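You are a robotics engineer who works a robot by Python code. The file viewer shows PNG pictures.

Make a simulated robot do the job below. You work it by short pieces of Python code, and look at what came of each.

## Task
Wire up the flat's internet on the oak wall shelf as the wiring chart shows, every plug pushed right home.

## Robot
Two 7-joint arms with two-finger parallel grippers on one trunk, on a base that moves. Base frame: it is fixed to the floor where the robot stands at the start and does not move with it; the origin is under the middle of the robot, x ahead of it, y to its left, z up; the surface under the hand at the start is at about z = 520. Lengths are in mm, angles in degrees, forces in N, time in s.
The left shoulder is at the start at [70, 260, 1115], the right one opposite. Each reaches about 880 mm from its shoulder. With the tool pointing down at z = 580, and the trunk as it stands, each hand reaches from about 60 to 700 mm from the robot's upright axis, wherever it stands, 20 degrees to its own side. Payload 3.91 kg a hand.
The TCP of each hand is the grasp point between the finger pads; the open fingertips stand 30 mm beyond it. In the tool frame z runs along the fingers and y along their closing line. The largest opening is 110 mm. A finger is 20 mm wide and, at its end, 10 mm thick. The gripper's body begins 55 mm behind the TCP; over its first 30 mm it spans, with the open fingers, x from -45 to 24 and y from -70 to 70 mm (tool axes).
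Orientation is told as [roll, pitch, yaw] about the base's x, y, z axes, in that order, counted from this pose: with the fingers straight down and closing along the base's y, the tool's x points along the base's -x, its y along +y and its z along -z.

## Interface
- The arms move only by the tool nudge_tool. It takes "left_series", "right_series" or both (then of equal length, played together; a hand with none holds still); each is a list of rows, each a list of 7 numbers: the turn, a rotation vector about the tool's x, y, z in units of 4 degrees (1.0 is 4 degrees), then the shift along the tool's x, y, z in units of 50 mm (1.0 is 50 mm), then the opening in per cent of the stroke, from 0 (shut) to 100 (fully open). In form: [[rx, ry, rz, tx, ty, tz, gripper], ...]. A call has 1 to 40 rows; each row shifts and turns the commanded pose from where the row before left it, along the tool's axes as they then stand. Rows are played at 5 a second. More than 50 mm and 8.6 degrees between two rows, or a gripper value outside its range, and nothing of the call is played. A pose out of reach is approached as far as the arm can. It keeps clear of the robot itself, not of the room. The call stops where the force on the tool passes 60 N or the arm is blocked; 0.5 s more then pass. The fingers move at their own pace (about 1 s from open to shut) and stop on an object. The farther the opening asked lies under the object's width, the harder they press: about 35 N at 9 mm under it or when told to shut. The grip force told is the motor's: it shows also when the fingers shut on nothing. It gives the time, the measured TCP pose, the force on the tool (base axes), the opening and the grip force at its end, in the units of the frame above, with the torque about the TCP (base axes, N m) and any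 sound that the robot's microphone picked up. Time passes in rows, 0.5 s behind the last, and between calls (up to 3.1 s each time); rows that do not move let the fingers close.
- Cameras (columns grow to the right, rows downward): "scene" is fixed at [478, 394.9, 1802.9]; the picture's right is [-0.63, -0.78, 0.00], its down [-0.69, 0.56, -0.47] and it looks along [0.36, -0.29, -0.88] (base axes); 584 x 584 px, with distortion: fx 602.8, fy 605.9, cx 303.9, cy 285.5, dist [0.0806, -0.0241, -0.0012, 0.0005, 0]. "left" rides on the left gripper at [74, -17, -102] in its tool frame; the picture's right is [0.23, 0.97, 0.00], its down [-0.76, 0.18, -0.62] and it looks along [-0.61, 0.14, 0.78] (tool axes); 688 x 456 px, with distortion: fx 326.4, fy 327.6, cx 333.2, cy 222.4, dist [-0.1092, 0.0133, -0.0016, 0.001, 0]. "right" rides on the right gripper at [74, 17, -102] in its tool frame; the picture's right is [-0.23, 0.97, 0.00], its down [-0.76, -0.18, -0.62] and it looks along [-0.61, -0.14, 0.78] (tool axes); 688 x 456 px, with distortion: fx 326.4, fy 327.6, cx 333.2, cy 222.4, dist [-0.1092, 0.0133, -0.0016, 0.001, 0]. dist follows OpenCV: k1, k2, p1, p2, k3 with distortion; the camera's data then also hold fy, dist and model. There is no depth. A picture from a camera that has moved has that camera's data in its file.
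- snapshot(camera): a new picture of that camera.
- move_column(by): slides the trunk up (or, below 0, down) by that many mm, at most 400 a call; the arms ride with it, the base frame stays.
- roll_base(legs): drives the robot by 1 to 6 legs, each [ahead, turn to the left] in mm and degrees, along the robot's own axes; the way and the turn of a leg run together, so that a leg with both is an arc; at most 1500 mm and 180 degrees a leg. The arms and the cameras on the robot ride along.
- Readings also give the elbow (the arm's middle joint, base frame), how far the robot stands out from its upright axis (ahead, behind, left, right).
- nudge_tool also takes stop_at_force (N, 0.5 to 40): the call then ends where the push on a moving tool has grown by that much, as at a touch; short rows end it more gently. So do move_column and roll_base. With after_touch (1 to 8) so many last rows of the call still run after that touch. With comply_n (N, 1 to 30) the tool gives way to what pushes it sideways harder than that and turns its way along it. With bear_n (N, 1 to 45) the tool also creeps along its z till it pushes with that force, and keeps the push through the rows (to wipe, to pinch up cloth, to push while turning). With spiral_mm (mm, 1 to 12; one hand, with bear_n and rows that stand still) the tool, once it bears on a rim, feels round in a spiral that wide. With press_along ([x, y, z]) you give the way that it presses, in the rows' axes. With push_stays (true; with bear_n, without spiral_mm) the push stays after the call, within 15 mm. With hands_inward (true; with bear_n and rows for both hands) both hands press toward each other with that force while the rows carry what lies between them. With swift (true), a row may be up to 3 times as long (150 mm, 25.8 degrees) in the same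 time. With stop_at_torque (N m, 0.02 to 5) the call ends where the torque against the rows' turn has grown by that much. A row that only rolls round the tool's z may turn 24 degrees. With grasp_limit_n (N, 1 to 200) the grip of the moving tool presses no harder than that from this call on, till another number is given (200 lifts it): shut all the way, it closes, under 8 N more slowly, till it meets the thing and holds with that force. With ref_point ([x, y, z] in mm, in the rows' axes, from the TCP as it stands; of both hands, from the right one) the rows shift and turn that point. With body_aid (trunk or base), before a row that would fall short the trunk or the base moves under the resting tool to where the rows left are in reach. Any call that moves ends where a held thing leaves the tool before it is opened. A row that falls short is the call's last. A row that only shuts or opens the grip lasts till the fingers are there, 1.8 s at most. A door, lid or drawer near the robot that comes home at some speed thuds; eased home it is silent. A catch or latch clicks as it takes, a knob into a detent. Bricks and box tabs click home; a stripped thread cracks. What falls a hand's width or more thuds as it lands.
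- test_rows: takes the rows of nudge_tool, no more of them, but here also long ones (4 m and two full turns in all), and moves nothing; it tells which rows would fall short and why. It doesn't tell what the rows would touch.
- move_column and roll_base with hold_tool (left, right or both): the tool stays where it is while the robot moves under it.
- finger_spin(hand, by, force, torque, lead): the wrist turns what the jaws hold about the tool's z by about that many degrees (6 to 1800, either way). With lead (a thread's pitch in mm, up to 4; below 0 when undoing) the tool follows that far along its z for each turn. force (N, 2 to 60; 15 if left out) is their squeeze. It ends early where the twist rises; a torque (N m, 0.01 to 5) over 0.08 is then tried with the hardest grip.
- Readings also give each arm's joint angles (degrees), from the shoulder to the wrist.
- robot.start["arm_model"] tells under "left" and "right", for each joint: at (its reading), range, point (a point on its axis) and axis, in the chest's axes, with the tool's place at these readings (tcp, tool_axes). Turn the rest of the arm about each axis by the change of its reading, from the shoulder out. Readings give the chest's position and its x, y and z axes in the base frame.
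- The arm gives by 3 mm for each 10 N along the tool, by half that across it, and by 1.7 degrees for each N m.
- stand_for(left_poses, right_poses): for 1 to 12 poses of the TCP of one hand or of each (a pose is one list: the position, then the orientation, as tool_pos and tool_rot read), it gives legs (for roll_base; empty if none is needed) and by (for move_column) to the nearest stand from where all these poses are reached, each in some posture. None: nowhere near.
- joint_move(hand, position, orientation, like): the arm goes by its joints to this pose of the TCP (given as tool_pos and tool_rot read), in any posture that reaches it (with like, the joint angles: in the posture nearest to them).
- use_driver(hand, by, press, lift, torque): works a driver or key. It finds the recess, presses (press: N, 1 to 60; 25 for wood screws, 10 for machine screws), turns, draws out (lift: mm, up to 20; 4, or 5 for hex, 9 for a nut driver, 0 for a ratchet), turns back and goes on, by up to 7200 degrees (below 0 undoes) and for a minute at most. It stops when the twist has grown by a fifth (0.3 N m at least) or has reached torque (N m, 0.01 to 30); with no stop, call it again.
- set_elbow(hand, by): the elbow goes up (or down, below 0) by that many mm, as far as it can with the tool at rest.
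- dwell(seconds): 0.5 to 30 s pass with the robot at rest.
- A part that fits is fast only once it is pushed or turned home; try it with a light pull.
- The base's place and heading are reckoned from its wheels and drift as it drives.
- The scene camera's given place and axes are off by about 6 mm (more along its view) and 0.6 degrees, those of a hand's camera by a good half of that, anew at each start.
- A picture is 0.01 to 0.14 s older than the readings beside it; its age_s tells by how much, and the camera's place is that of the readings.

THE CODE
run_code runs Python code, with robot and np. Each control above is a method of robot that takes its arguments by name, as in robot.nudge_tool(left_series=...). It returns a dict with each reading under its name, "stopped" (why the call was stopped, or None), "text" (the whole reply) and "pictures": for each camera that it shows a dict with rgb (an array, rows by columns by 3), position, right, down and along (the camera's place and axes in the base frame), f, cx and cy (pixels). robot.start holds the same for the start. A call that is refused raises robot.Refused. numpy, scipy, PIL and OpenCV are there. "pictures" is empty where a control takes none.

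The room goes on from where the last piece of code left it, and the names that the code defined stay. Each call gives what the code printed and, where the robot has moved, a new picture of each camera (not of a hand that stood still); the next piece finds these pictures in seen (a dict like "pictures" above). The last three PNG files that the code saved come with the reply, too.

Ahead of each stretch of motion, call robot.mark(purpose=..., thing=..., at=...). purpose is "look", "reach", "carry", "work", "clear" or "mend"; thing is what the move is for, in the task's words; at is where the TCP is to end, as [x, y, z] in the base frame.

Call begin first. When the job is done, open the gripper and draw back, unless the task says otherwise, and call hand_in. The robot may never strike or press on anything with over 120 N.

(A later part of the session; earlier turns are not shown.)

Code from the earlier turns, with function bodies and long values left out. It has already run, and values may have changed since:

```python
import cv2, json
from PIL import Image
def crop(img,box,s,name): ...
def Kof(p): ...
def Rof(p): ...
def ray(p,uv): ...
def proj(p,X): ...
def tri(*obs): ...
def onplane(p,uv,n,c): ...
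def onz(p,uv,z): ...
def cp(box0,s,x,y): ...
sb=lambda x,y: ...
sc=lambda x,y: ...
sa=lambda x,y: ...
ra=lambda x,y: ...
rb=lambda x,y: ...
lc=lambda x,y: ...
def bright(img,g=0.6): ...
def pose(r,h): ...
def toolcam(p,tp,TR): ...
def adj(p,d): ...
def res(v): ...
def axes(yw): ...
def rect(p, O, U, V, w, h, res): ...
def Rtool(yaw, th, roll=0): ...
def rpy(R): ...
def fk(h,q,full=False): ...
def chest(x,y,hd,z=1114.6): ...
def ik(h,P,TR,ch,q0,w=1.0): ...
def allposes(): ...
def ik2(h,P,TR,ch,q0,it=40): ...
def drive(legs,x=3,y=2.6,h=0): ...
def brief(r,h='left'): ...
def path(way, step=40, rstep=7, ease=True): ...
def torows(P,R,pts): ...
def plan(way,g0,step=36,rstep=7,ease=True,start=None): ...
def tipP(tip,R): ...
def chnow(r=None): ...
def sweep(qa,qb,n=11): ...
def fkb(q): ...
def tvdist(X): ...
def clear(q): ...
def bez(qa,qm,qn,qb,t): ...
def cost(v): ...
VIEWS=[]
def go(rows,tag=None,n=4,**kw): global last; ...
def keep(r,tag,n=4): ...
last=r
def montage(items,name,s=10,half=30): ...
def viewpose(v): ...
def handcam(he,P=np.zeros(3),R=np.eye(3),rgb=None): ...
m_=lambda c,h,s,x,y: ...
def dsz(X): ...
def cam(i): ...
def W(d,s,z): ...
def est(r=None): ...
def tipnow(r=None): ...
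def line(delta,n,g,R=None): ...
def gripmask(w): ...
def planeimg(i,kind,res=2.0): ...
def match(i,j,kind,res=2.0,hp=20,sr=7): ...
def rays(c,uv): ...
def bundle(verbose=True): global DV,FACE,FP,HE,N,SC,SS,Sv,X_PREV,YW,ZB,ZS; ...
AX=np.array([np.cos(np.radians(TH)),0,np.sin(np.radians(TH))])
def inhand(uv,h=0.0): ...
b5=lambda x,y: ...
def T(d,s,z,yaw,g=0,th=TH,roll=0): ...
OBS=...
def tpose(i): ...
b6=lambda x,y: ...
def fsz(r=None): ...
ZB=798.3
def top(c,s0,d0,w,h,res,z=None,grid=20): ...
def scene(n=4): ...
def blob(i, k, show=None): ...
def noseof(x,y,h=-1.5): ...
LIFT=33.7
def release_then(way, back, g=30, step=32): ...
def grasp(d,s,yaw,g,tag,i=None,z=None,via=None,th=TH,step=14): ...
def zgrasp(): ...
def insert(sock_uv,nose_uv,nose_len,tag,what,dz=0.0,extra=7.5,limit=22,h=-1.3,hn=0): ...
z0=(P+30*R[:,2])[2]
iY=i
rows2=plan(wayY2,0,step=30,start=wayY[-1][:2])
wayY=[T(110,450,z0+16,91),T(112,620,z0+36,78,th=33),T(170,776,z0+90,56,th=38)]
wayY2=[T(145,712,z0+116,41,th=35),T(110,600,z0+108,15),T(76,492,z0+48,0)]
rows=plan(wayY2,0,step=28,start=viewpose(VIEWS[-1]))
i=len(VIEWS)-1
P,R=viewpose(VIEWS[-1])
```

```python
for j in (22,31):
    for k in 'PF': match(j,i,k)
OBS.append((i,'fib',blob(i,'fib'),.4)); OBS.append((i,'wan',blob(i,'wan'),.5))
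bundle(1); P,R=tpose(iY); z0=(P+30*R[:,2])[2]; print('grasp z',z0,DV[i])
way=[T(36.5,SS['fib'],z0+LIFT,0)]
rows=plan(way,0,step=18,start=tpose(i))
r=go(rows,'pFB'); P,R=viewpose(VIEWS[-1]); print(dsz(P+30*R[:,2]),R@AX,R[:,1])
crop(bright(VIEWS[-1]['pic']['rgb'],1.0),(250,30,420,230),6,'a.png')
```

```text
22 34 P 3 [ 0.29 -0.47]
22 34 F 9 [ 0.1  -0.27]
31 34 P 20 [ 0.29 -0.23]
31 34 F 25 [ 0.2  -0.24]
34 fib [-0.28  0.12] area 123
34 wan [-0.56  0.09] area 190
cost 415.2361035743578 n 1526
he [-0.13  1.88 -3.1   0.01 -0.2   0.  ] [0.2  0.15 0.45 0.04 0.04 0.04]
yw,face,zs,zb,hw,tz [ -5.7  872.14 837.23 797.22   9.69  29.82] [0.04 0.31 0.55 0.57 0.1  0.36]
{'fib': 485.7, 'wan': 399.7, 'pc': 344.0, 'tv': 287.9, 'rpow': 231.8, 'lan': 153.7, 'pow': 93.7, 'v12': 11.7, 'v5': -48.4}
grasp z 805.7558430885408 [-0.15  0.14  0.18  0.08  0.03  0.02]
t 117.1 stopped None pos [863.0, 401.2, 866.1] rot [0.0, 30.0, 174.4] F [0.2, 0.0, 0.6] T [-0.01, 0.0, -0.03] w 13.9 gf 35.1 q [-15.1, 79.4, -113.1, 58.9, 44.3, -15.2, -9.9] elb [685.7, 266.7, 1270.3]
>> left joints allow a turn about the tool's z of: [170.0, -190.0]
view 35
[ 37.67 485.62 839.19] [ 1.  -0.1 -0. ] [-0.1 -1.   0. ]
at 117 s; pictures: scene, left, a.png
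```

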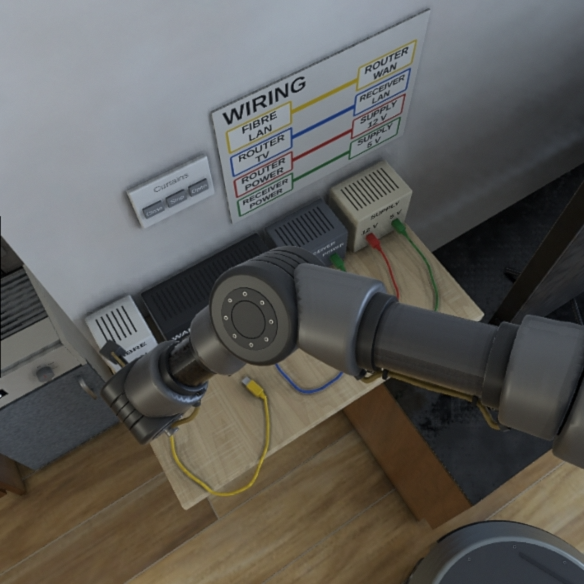

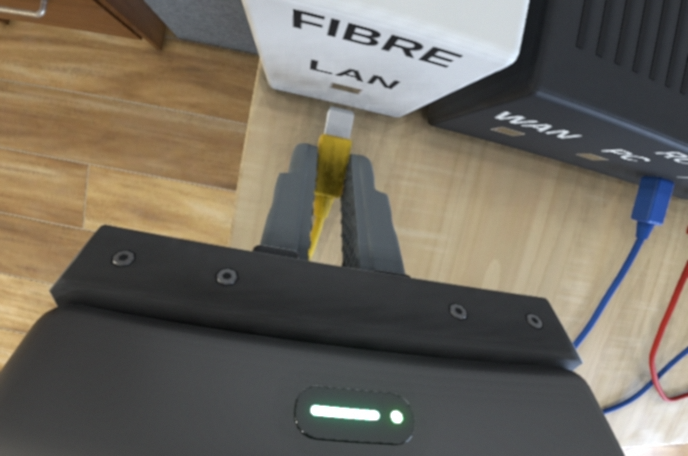

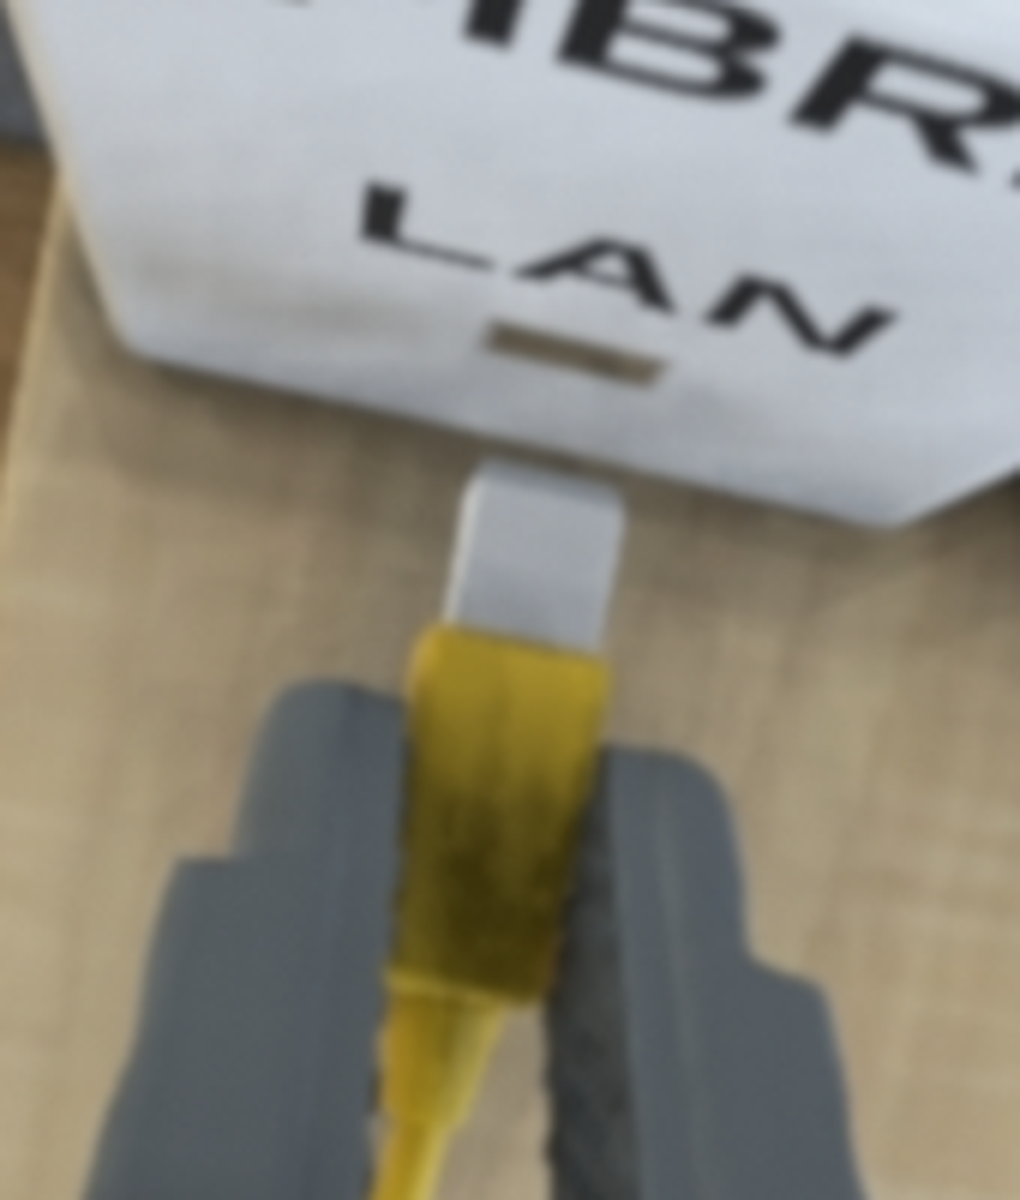

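```python
insert(b6(575,354),b6(551,474),12.5,'iFB','push the yellow plug into FIBRE LAN',dz=0.1,h=-1.8,hn=3.5,extra=8)
sc_=scene(6)
Image.fromarray(top(sc_,550,-30,300,330,4.0,grid=50)).save('b.png')
```

```text
socket [37.28  0.4 ] nose [27.22  0.06] gap 10.063040302322552
ds -0.33371681451611174
t 120.7 stopped None pos [886.9, 400.1, 865.5] rot [0.2, 29.2, 174.4] F [-10.8, 0.1, 3.1] T [0.0, 0.19, -0.05] w 13.9 gf 34.6 q [-15.2, 78.1, -112.1, 51.6, 42.4, -9.9, -5.7] elb [685.0, 267.4, 1260.0]
>> left joints allow a turn about the tool's z of: [180.0, -190.0]
>> heard: snap
view 36
tip [ 14.16 486.8  839.06] moved 23.506520011147092 of 22.563040302322552 F [10.76 -0.97  3.1 ]
at 121 s; pictures: scene, left, a.png, b.png
```

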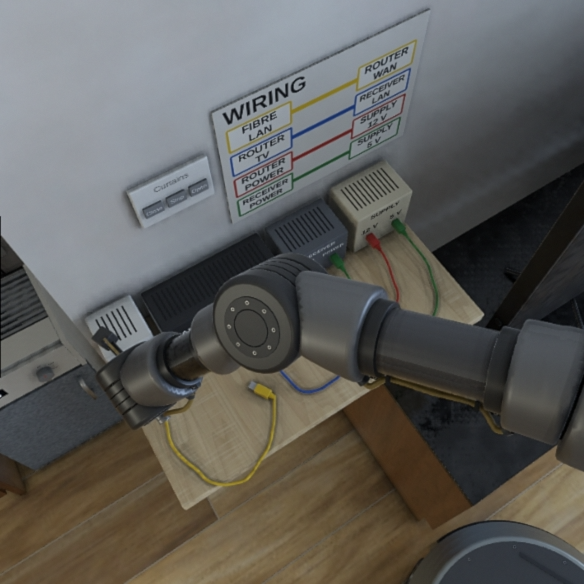

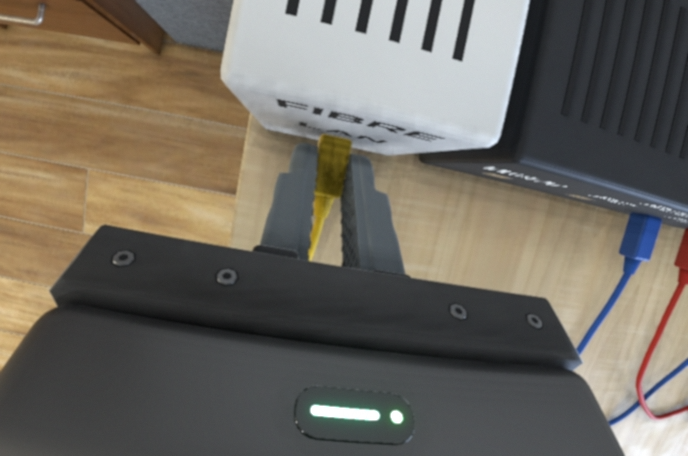

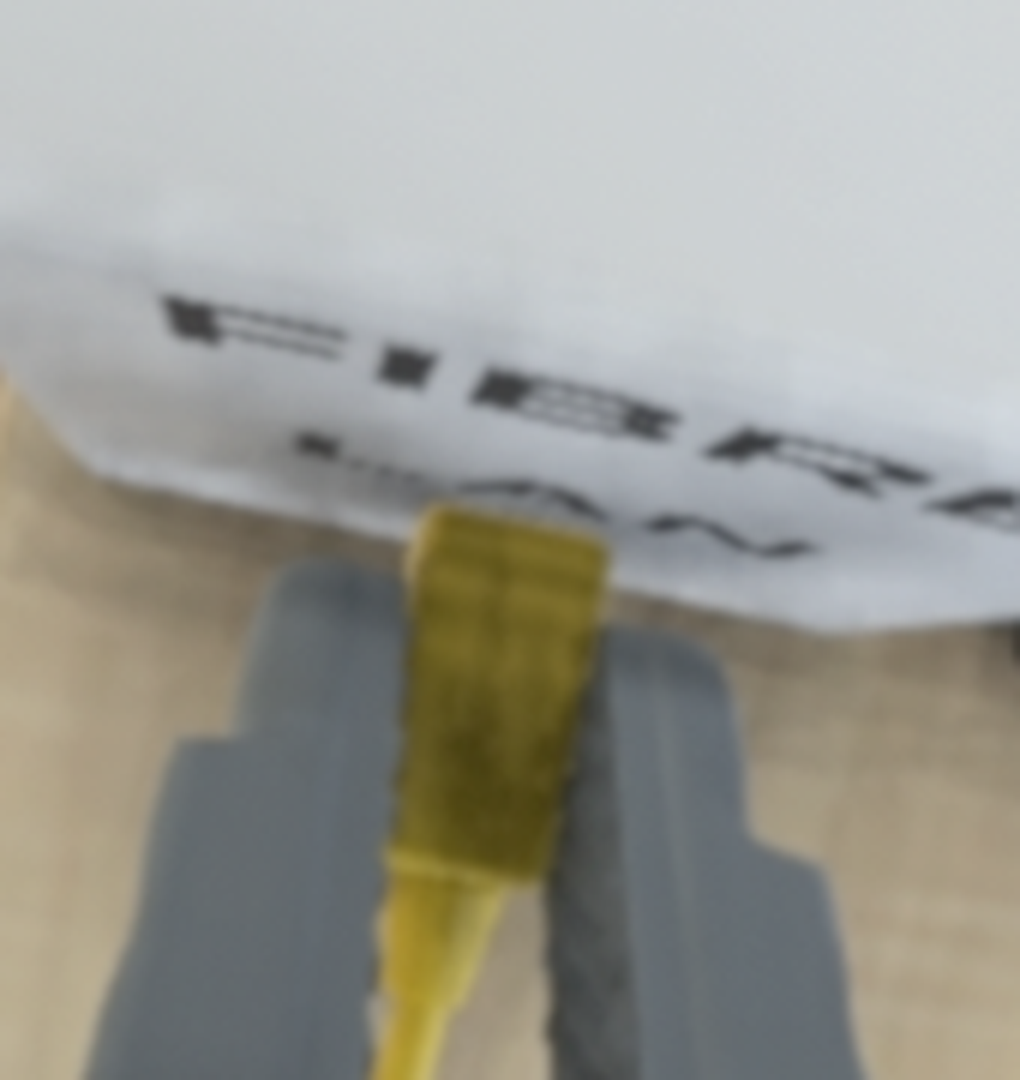

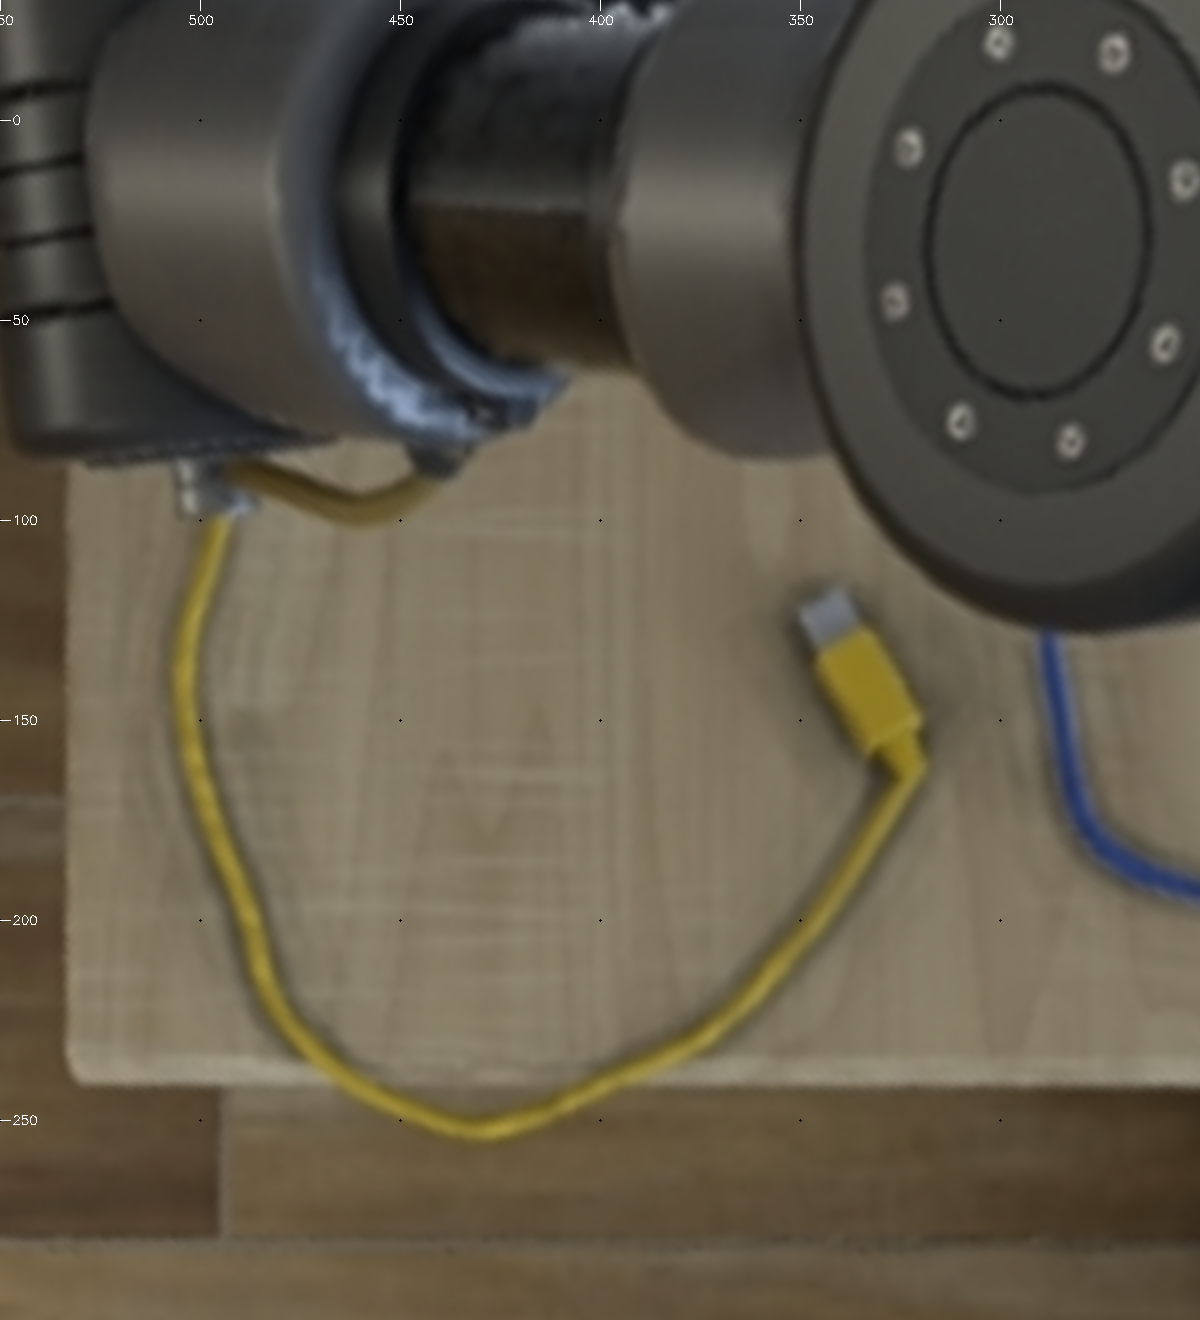

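```python
Image.fromarray(top(scene(6),550,-30,300,330,3.0,grid=50)).save('c.png')
robot.mark(purpose='clear',thing='yellow plug in FIBRE LAN',at=[float(v) for v in T(30,486,868,0)[0]])
way=[T(30,486,868,1,32),T(95,405,876,15,32),T(152,328,838,28,32)]
rows=release_then(way,7.2,step=30); print(len(rows),robot.test_rows(left_series=rows)['text'])
robot.mark(purpose='reach',thing='right plug of the yellow cable',at=[float(v) for v in T(142,333,806,28)[0]])
r=go(rows,'aYR'); i=len(VIEWS)-1; P,R=viewpose(VIEWS[-1]); print(dsz(P+30*R[:,2]),fsz())
for j in (24,31,34): match(j,i,'P')
bundle(1); print(DV.get(i)); P,R=tpose(i); print(dsz(P+30*R[:,2]))
Image.fromarray(top(cam(i),380,100,95,95,12,z=ZB+12,grid=10)).save('a.png')
```

```text
13 every row is in reach
t 124.0 stopped None pos [732.6, 249.5, 865.2] rot [0.1, 30.1, -157.9] F [-0.2, 0.2, -0.7] T [0.0, -0.04, -0.04] w 31.7 gf 0.0 q [1.6, 90.2, -92.2, 108.8, -0.1, -48.7, 1.5] elb [710.8, 232.8, 1330.3]
>> left joints allow a turn about the tool's z of: [170.0, -170.0]
view 37
[154.33 328.04 838.61] [ 0.22  0.18 -0.7 ]
24 37 P 4 [0.37 0.78]
31 37 P 32 [-0.09  0.25]
34 37 P 2 [-0.64  0.39]
cost 420.6094959095736 n 1602
he [-0.18  1.93 -3.07  0.02 -0.18  0.  ] [0.19 0.14 0.44 0.04 0.04 0.04]
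yw,face,zs,zb,hw,tz [ -5.7  872.11 837.17 797.14   9.68  29.86] [0.04 0.3  0.54 0.56 0.1  0.35]
{'fib': 485.8, 'wan': 399.8, 'pc': 344.1, 'tv': 288.0, 'rpow': 231.9, 'lan': 153.8, 'pow': 93.7, 'v12': 11.7, 'v5': -48.4}
[ 0.41 -0.16  0.04  0.03  0.03  0.07]
[153.91 327.97 838.65]
at 124 s; pictures: scene, left, c.png, a.png
```

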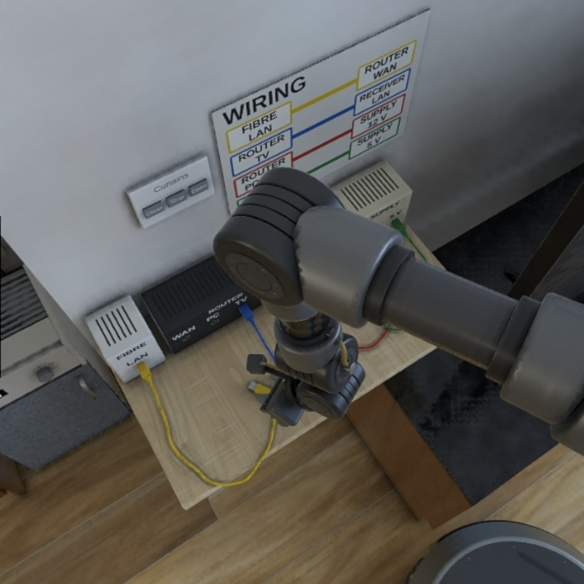

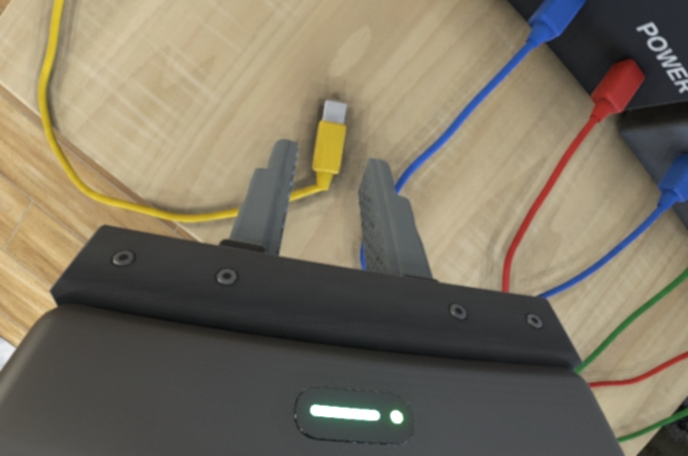

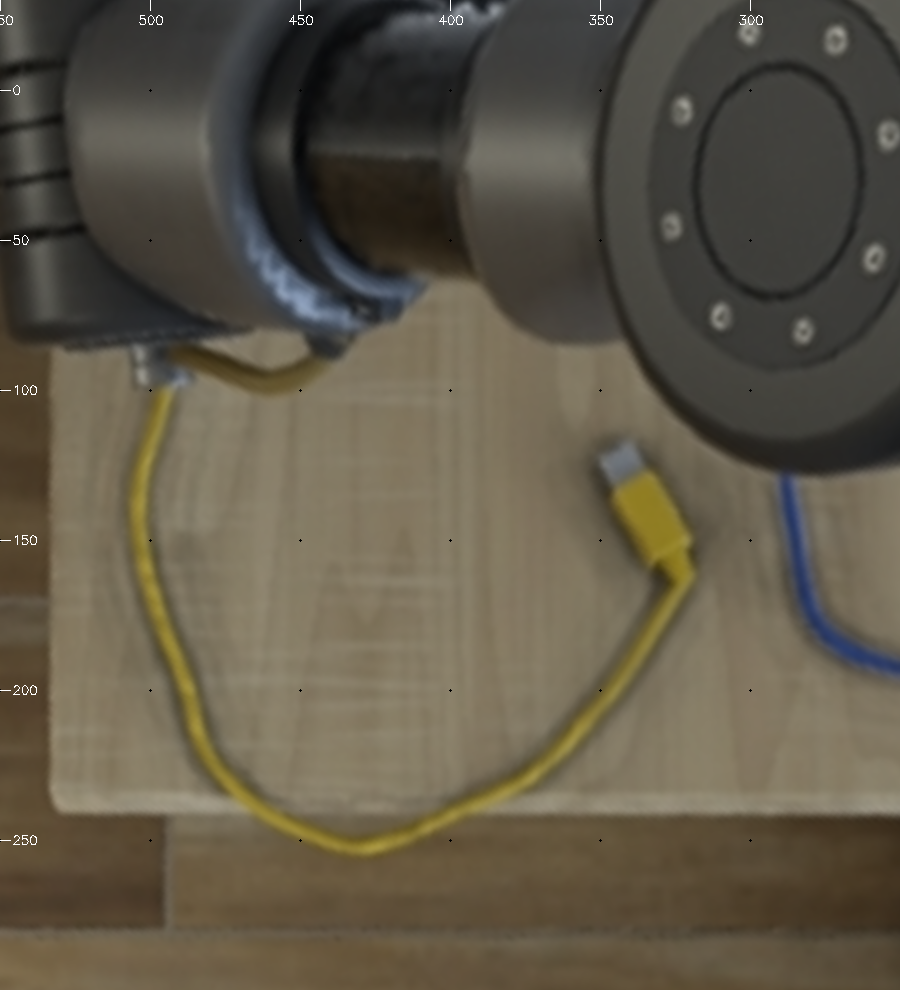

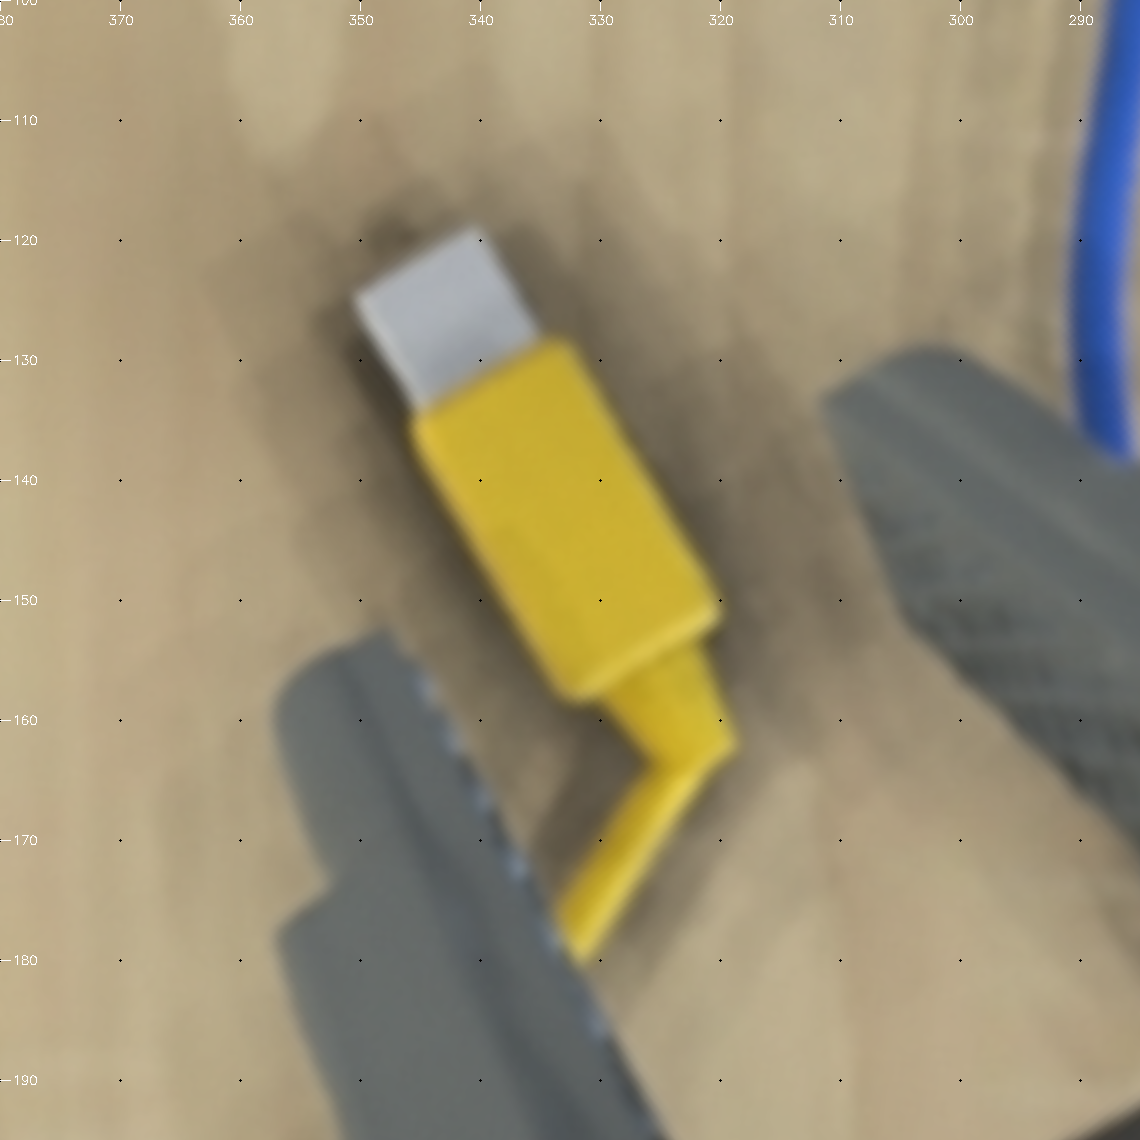

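```python
grasp(143.3,332.7,28.6,30,'hYR')
i=len(VIEWS)-1
for j in (31,37): match(j,i,'P')
bundle(0); P,R=tpose(i); z0=(P+30*R[:,2])[2]; print(z0,zgrasp())
```

```text
t 125.9 stopped None pos [743.8, 253.7, 830.3] rot [0.0, 29.9, -157.2] F [-0.4, -0.4, 1.5] T [0.0, 0.0, 0.02] w 13.9 gf 35.2 q [1.5, 85.6, -91.7, 101.2, -1.2, -45.5, 2.9] elb [706.2, 231.9, 1301.8]
>> left joints allow a turn about the tool's z of: [170.0, -170.0]
view 38
[143.61 333.99 804.94] [ 0.36 -0.44  1.5 ] axis [ 0.92  0.39 -0.  ]
31 38 P 29 [-0.47  0.3 ]
37 38 P 58 [-0.43  0.3 ]
804.9831878074515 805.4681193167173
at 126 s; pictures: scene, left, a.png
```

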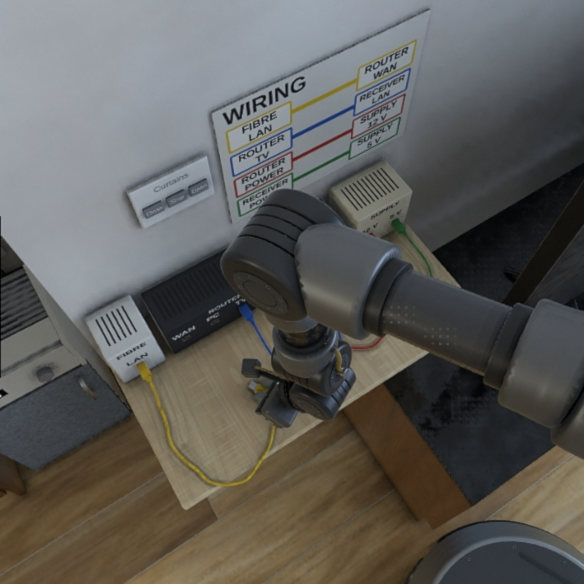

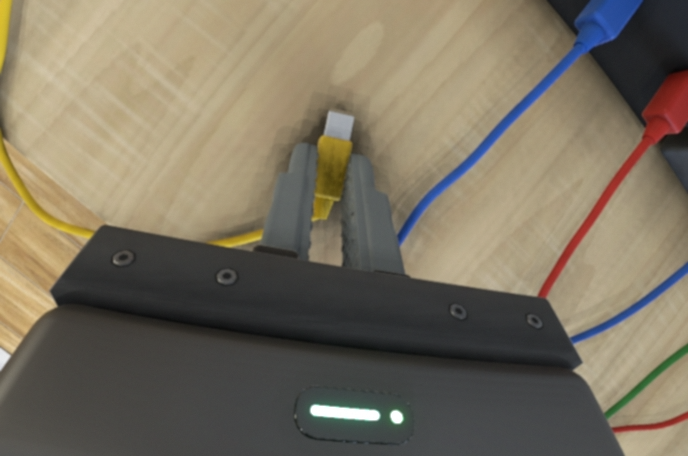

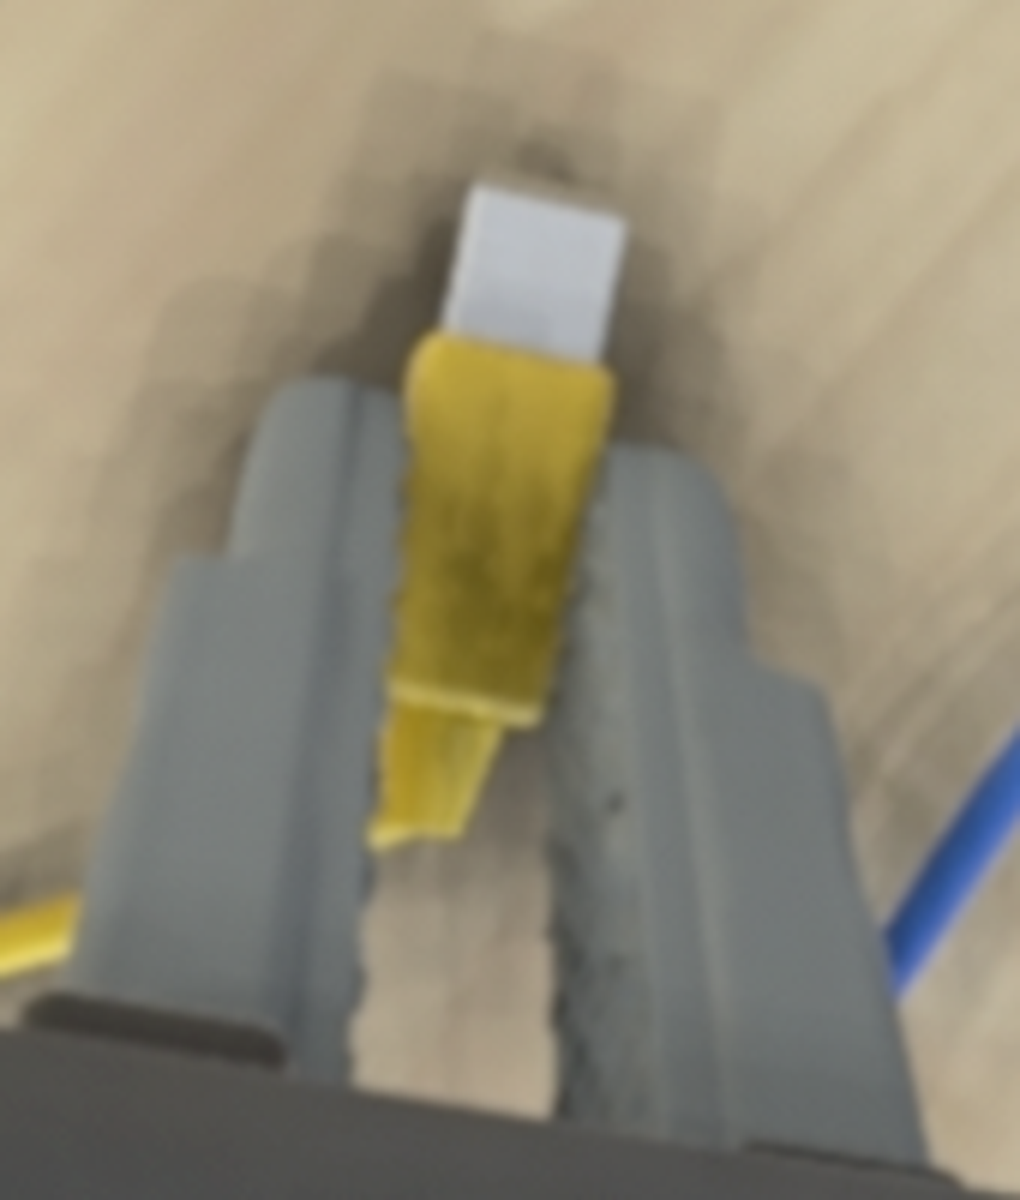

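```python
z0=805.1
way=[T(128,345,z0+24,23),T(75,390,z0+38,5),T(36,SS['wan'],z0+LIFT,0)]
rows=plan(way,0,step=22,rstep=6,start=tpose(i))
robot.mark(purpose='carry',thing='yellow plug to ROUTER WAN',at=[float(v) for v in way[-1][0]])
r=go(rows,'pWN'); P,R=viewpose(VIEWS[-1]); print(dsz(P+30*R[:,2]),R@AX,R[:,1])
crop(bright(VIEWS[-1]['pic']['rgb'],0.8),(250,30,420,230),6,'a.png')
```

```text
t 128.1 stopped None pos [856.2, 314.8, 864.3] rot [-0.1, 29.8, 174.1] F [1.3, 0.5, 0.5] T [0.01, -0.01, 0.04] w 13.9 gf 35.2 q [-8.5, 87.5, -99.8, 77.6, 30.3, -18.1, -24.1] elb [707.6, 246.3, 1317.6]
>> left joints allow a turn about the tool's z of: [150.0, -190.0]
view 39
[ 35.48 398.27 837.74] [ 0.99 -0.1  -0.  ] [-0.1  -0.99 -0.  ]
at 128 s; pictures: scene, left, a.png
```

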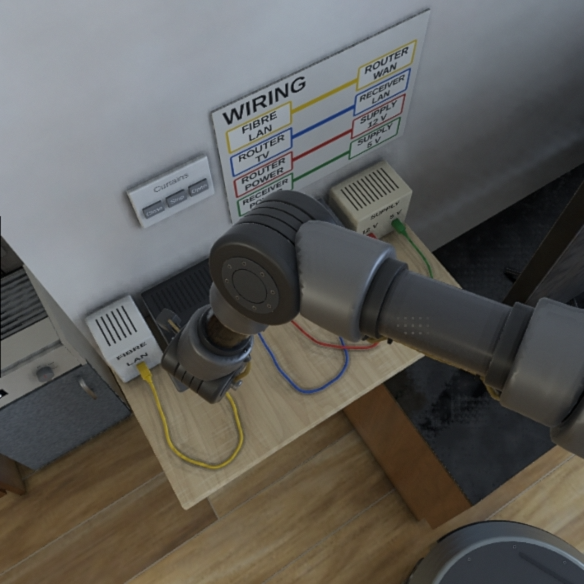

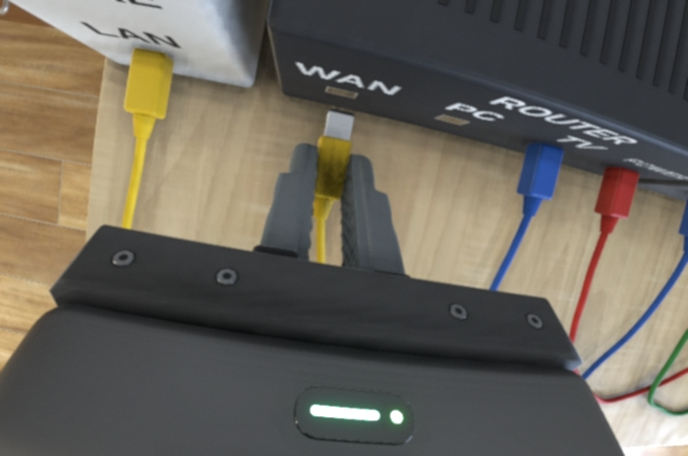

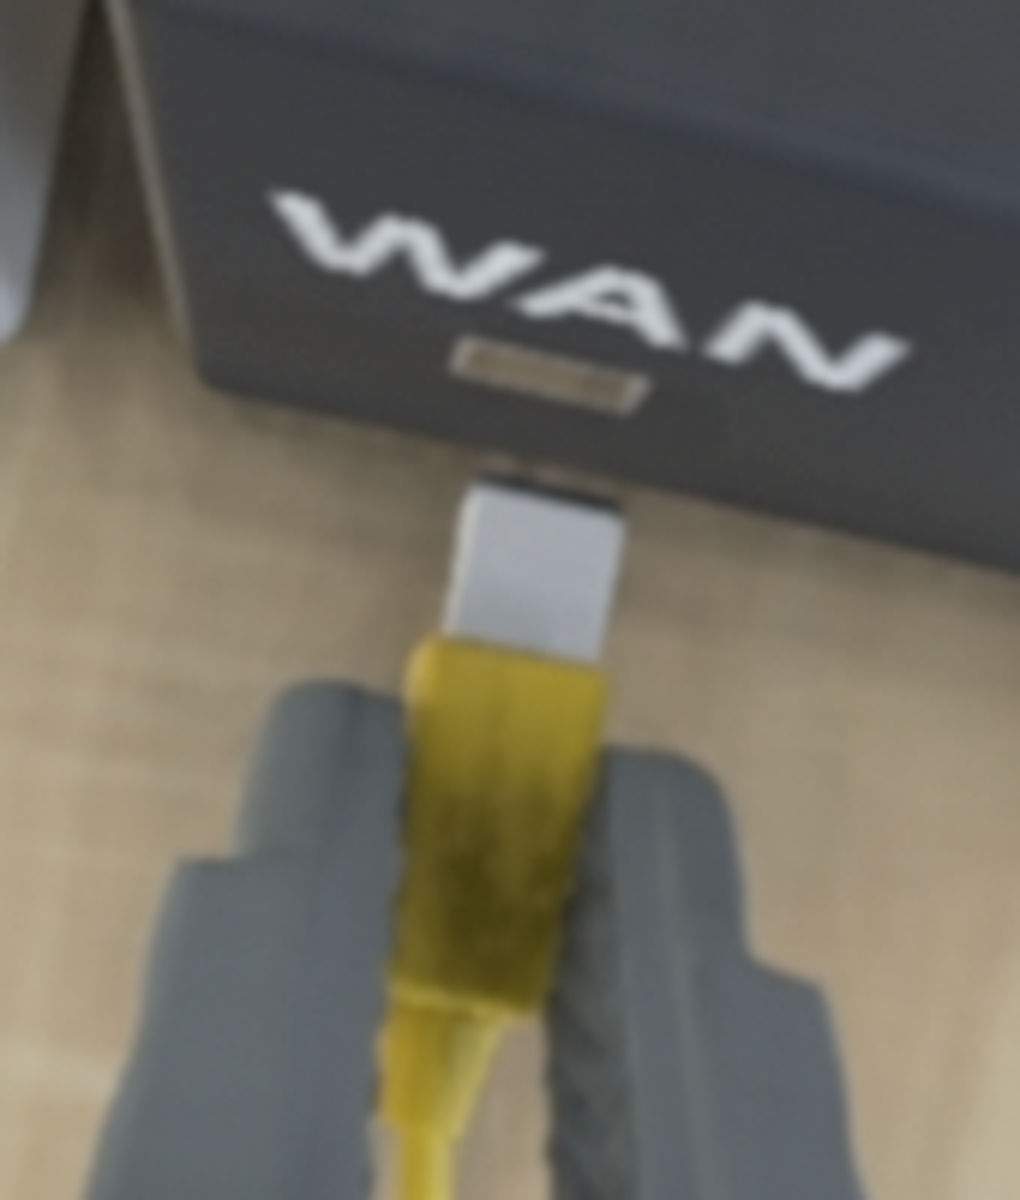

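```python
insert(b6(549,376),b6(550,491),12.5,'iWN','push the yellow plug into ROUTER WAN',dz=0.8,h=-0.6,hn=3.2,extra=8)
```

```text
socket [34.91 -1.35] nose [25.82  0.15] gap 9.098763751136232
ds 1.479851596363182
t 131.5 stopped None pos [879.2, 314.2, 865.3] rot [-0.1, 28.8, 174.1] F [-12.7, -0.7, -1.6] T [-0.03, 0.28, -0.06] w 13.9 gf 34.9 q [-7.7, 86.9, -98.6, 72.0, 27.4, -12.5, -21.8] elb [701.2, 243.8, 1310.7]
>> left joints allow a turn about the tool's z of: [150.0, -190.0]
>> heard: snap
view 40
tip [ 13.53 401.13 838.97] moved 21.94885059311736 of 21.598763751136232 F [12.57 -1.96 -1.6 ]
at 132 s; pictures: scene, left, a.png
```

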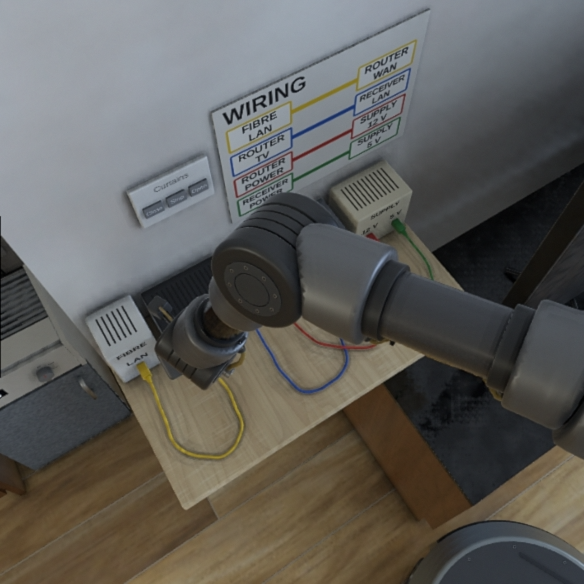

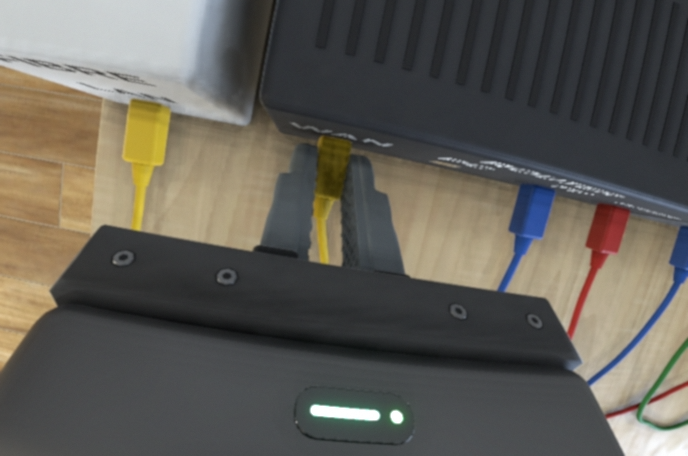

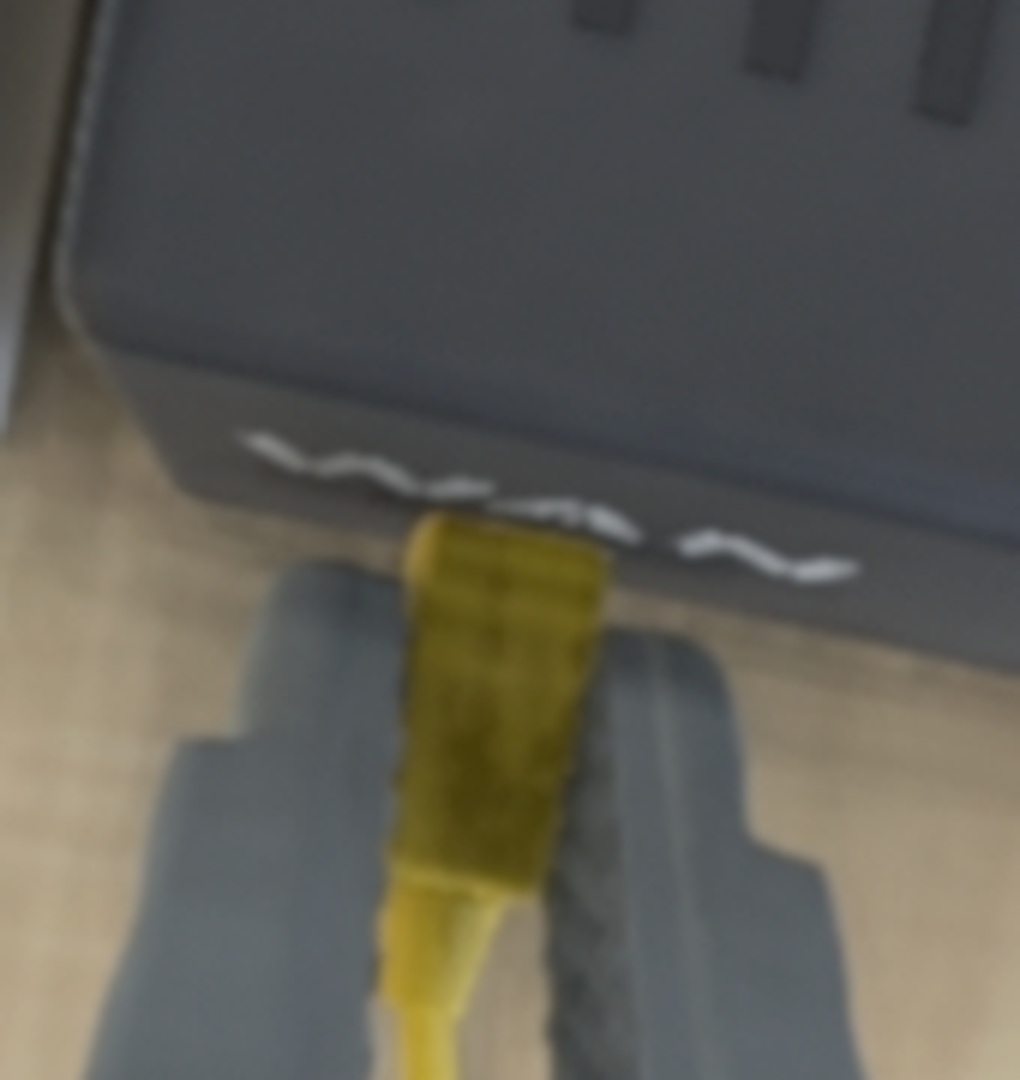

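```python
way=[T(31,400,868,0,32),T(110,395,935,-8,80,th=38),T(215,380,990,-18,110,th=48)]
rows=release_then(way,7.3,step=32); print(len(rows),robot.test_rows(left_series=rows)['text'])
robot.mark(purpose='clear',thing='yellow plug in ROUTER WAN, and the shelf',at=[float(v) for v in way[-1][0]])
r=go(rows,'end',n=6); i=len(VIEWS)-1; P,R=viewpose(VIEWS[-1]); print(dsz(P+30*R[:,2]),fsz())
crop(bright(VIEWS[i]['pic']['rgb'],0.85),(130,0,688,290),2.8,'a.png')
c=cam(i); im=top(c,530,-25,620,90,2.6,z=ZS+6,grid=0); cv2.line(im,(0,int(25*2.6)),(im.shape[1],int(25*2.6)),(255,0,255),1); cv2.line(im,(0,int(53*2.6)),(im.shape[1],int(53*2.6)),(255,0,255),1)
s2=scene(6); im2=top(s2,530,-25,620,90,2.6,z=ZS+6,grid=0); cv2.line(im2,(0,int(25*2.6)),(im.shape[1],int(25*2.6)),(255,0,255),1); cv2.line(im2,(0,int(53*2.6)),(im.shape[1],int(53*2.6)),(255,0,255),1)
Image.fromarray(np.vstack([im,im2])).save('b.png')
crop(s2['rgb'],(70,0,500,520),2.3,'c.png')
```

```text
13 left hand would fall short: row 10, 11, 12, 13 (row 10: joint 3, 5 at its end (1 is at the shoulder); short by 28.0 mm and 4.0 degrees; another posture of the arm reaches the last pose; with body_aid the robot looks for a place from which the rows are in reach)
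t 135.0 stopped None pos [747.4, 318.5, 976.3] rot [0.0, 40.9, 163.4] F [0.5, -0.2, 0.0] T [0.0, 0.01, 0.01] w 95.4 gf 0.0 q [-22.0, 90.2, -114.2, 105.5, 83.6, -34.2, -63.2] elb [701.5, 257.0, 1339.5]
>> left hand out of reach, approached as far as the arm can: row 10 (row 10: joint 3, 5 at its end (1 is at the shoulder); short by 29.0 mm and 4.0 degrees)
>> left joints allow a turn about the tool's z of: [100.0, -230.0]
view 41
[140.2  389.28 953.39] [-0.52 -0.15  0.  ]
at 135 s; pictures: scene, left, a.png, b.png, c.png
```

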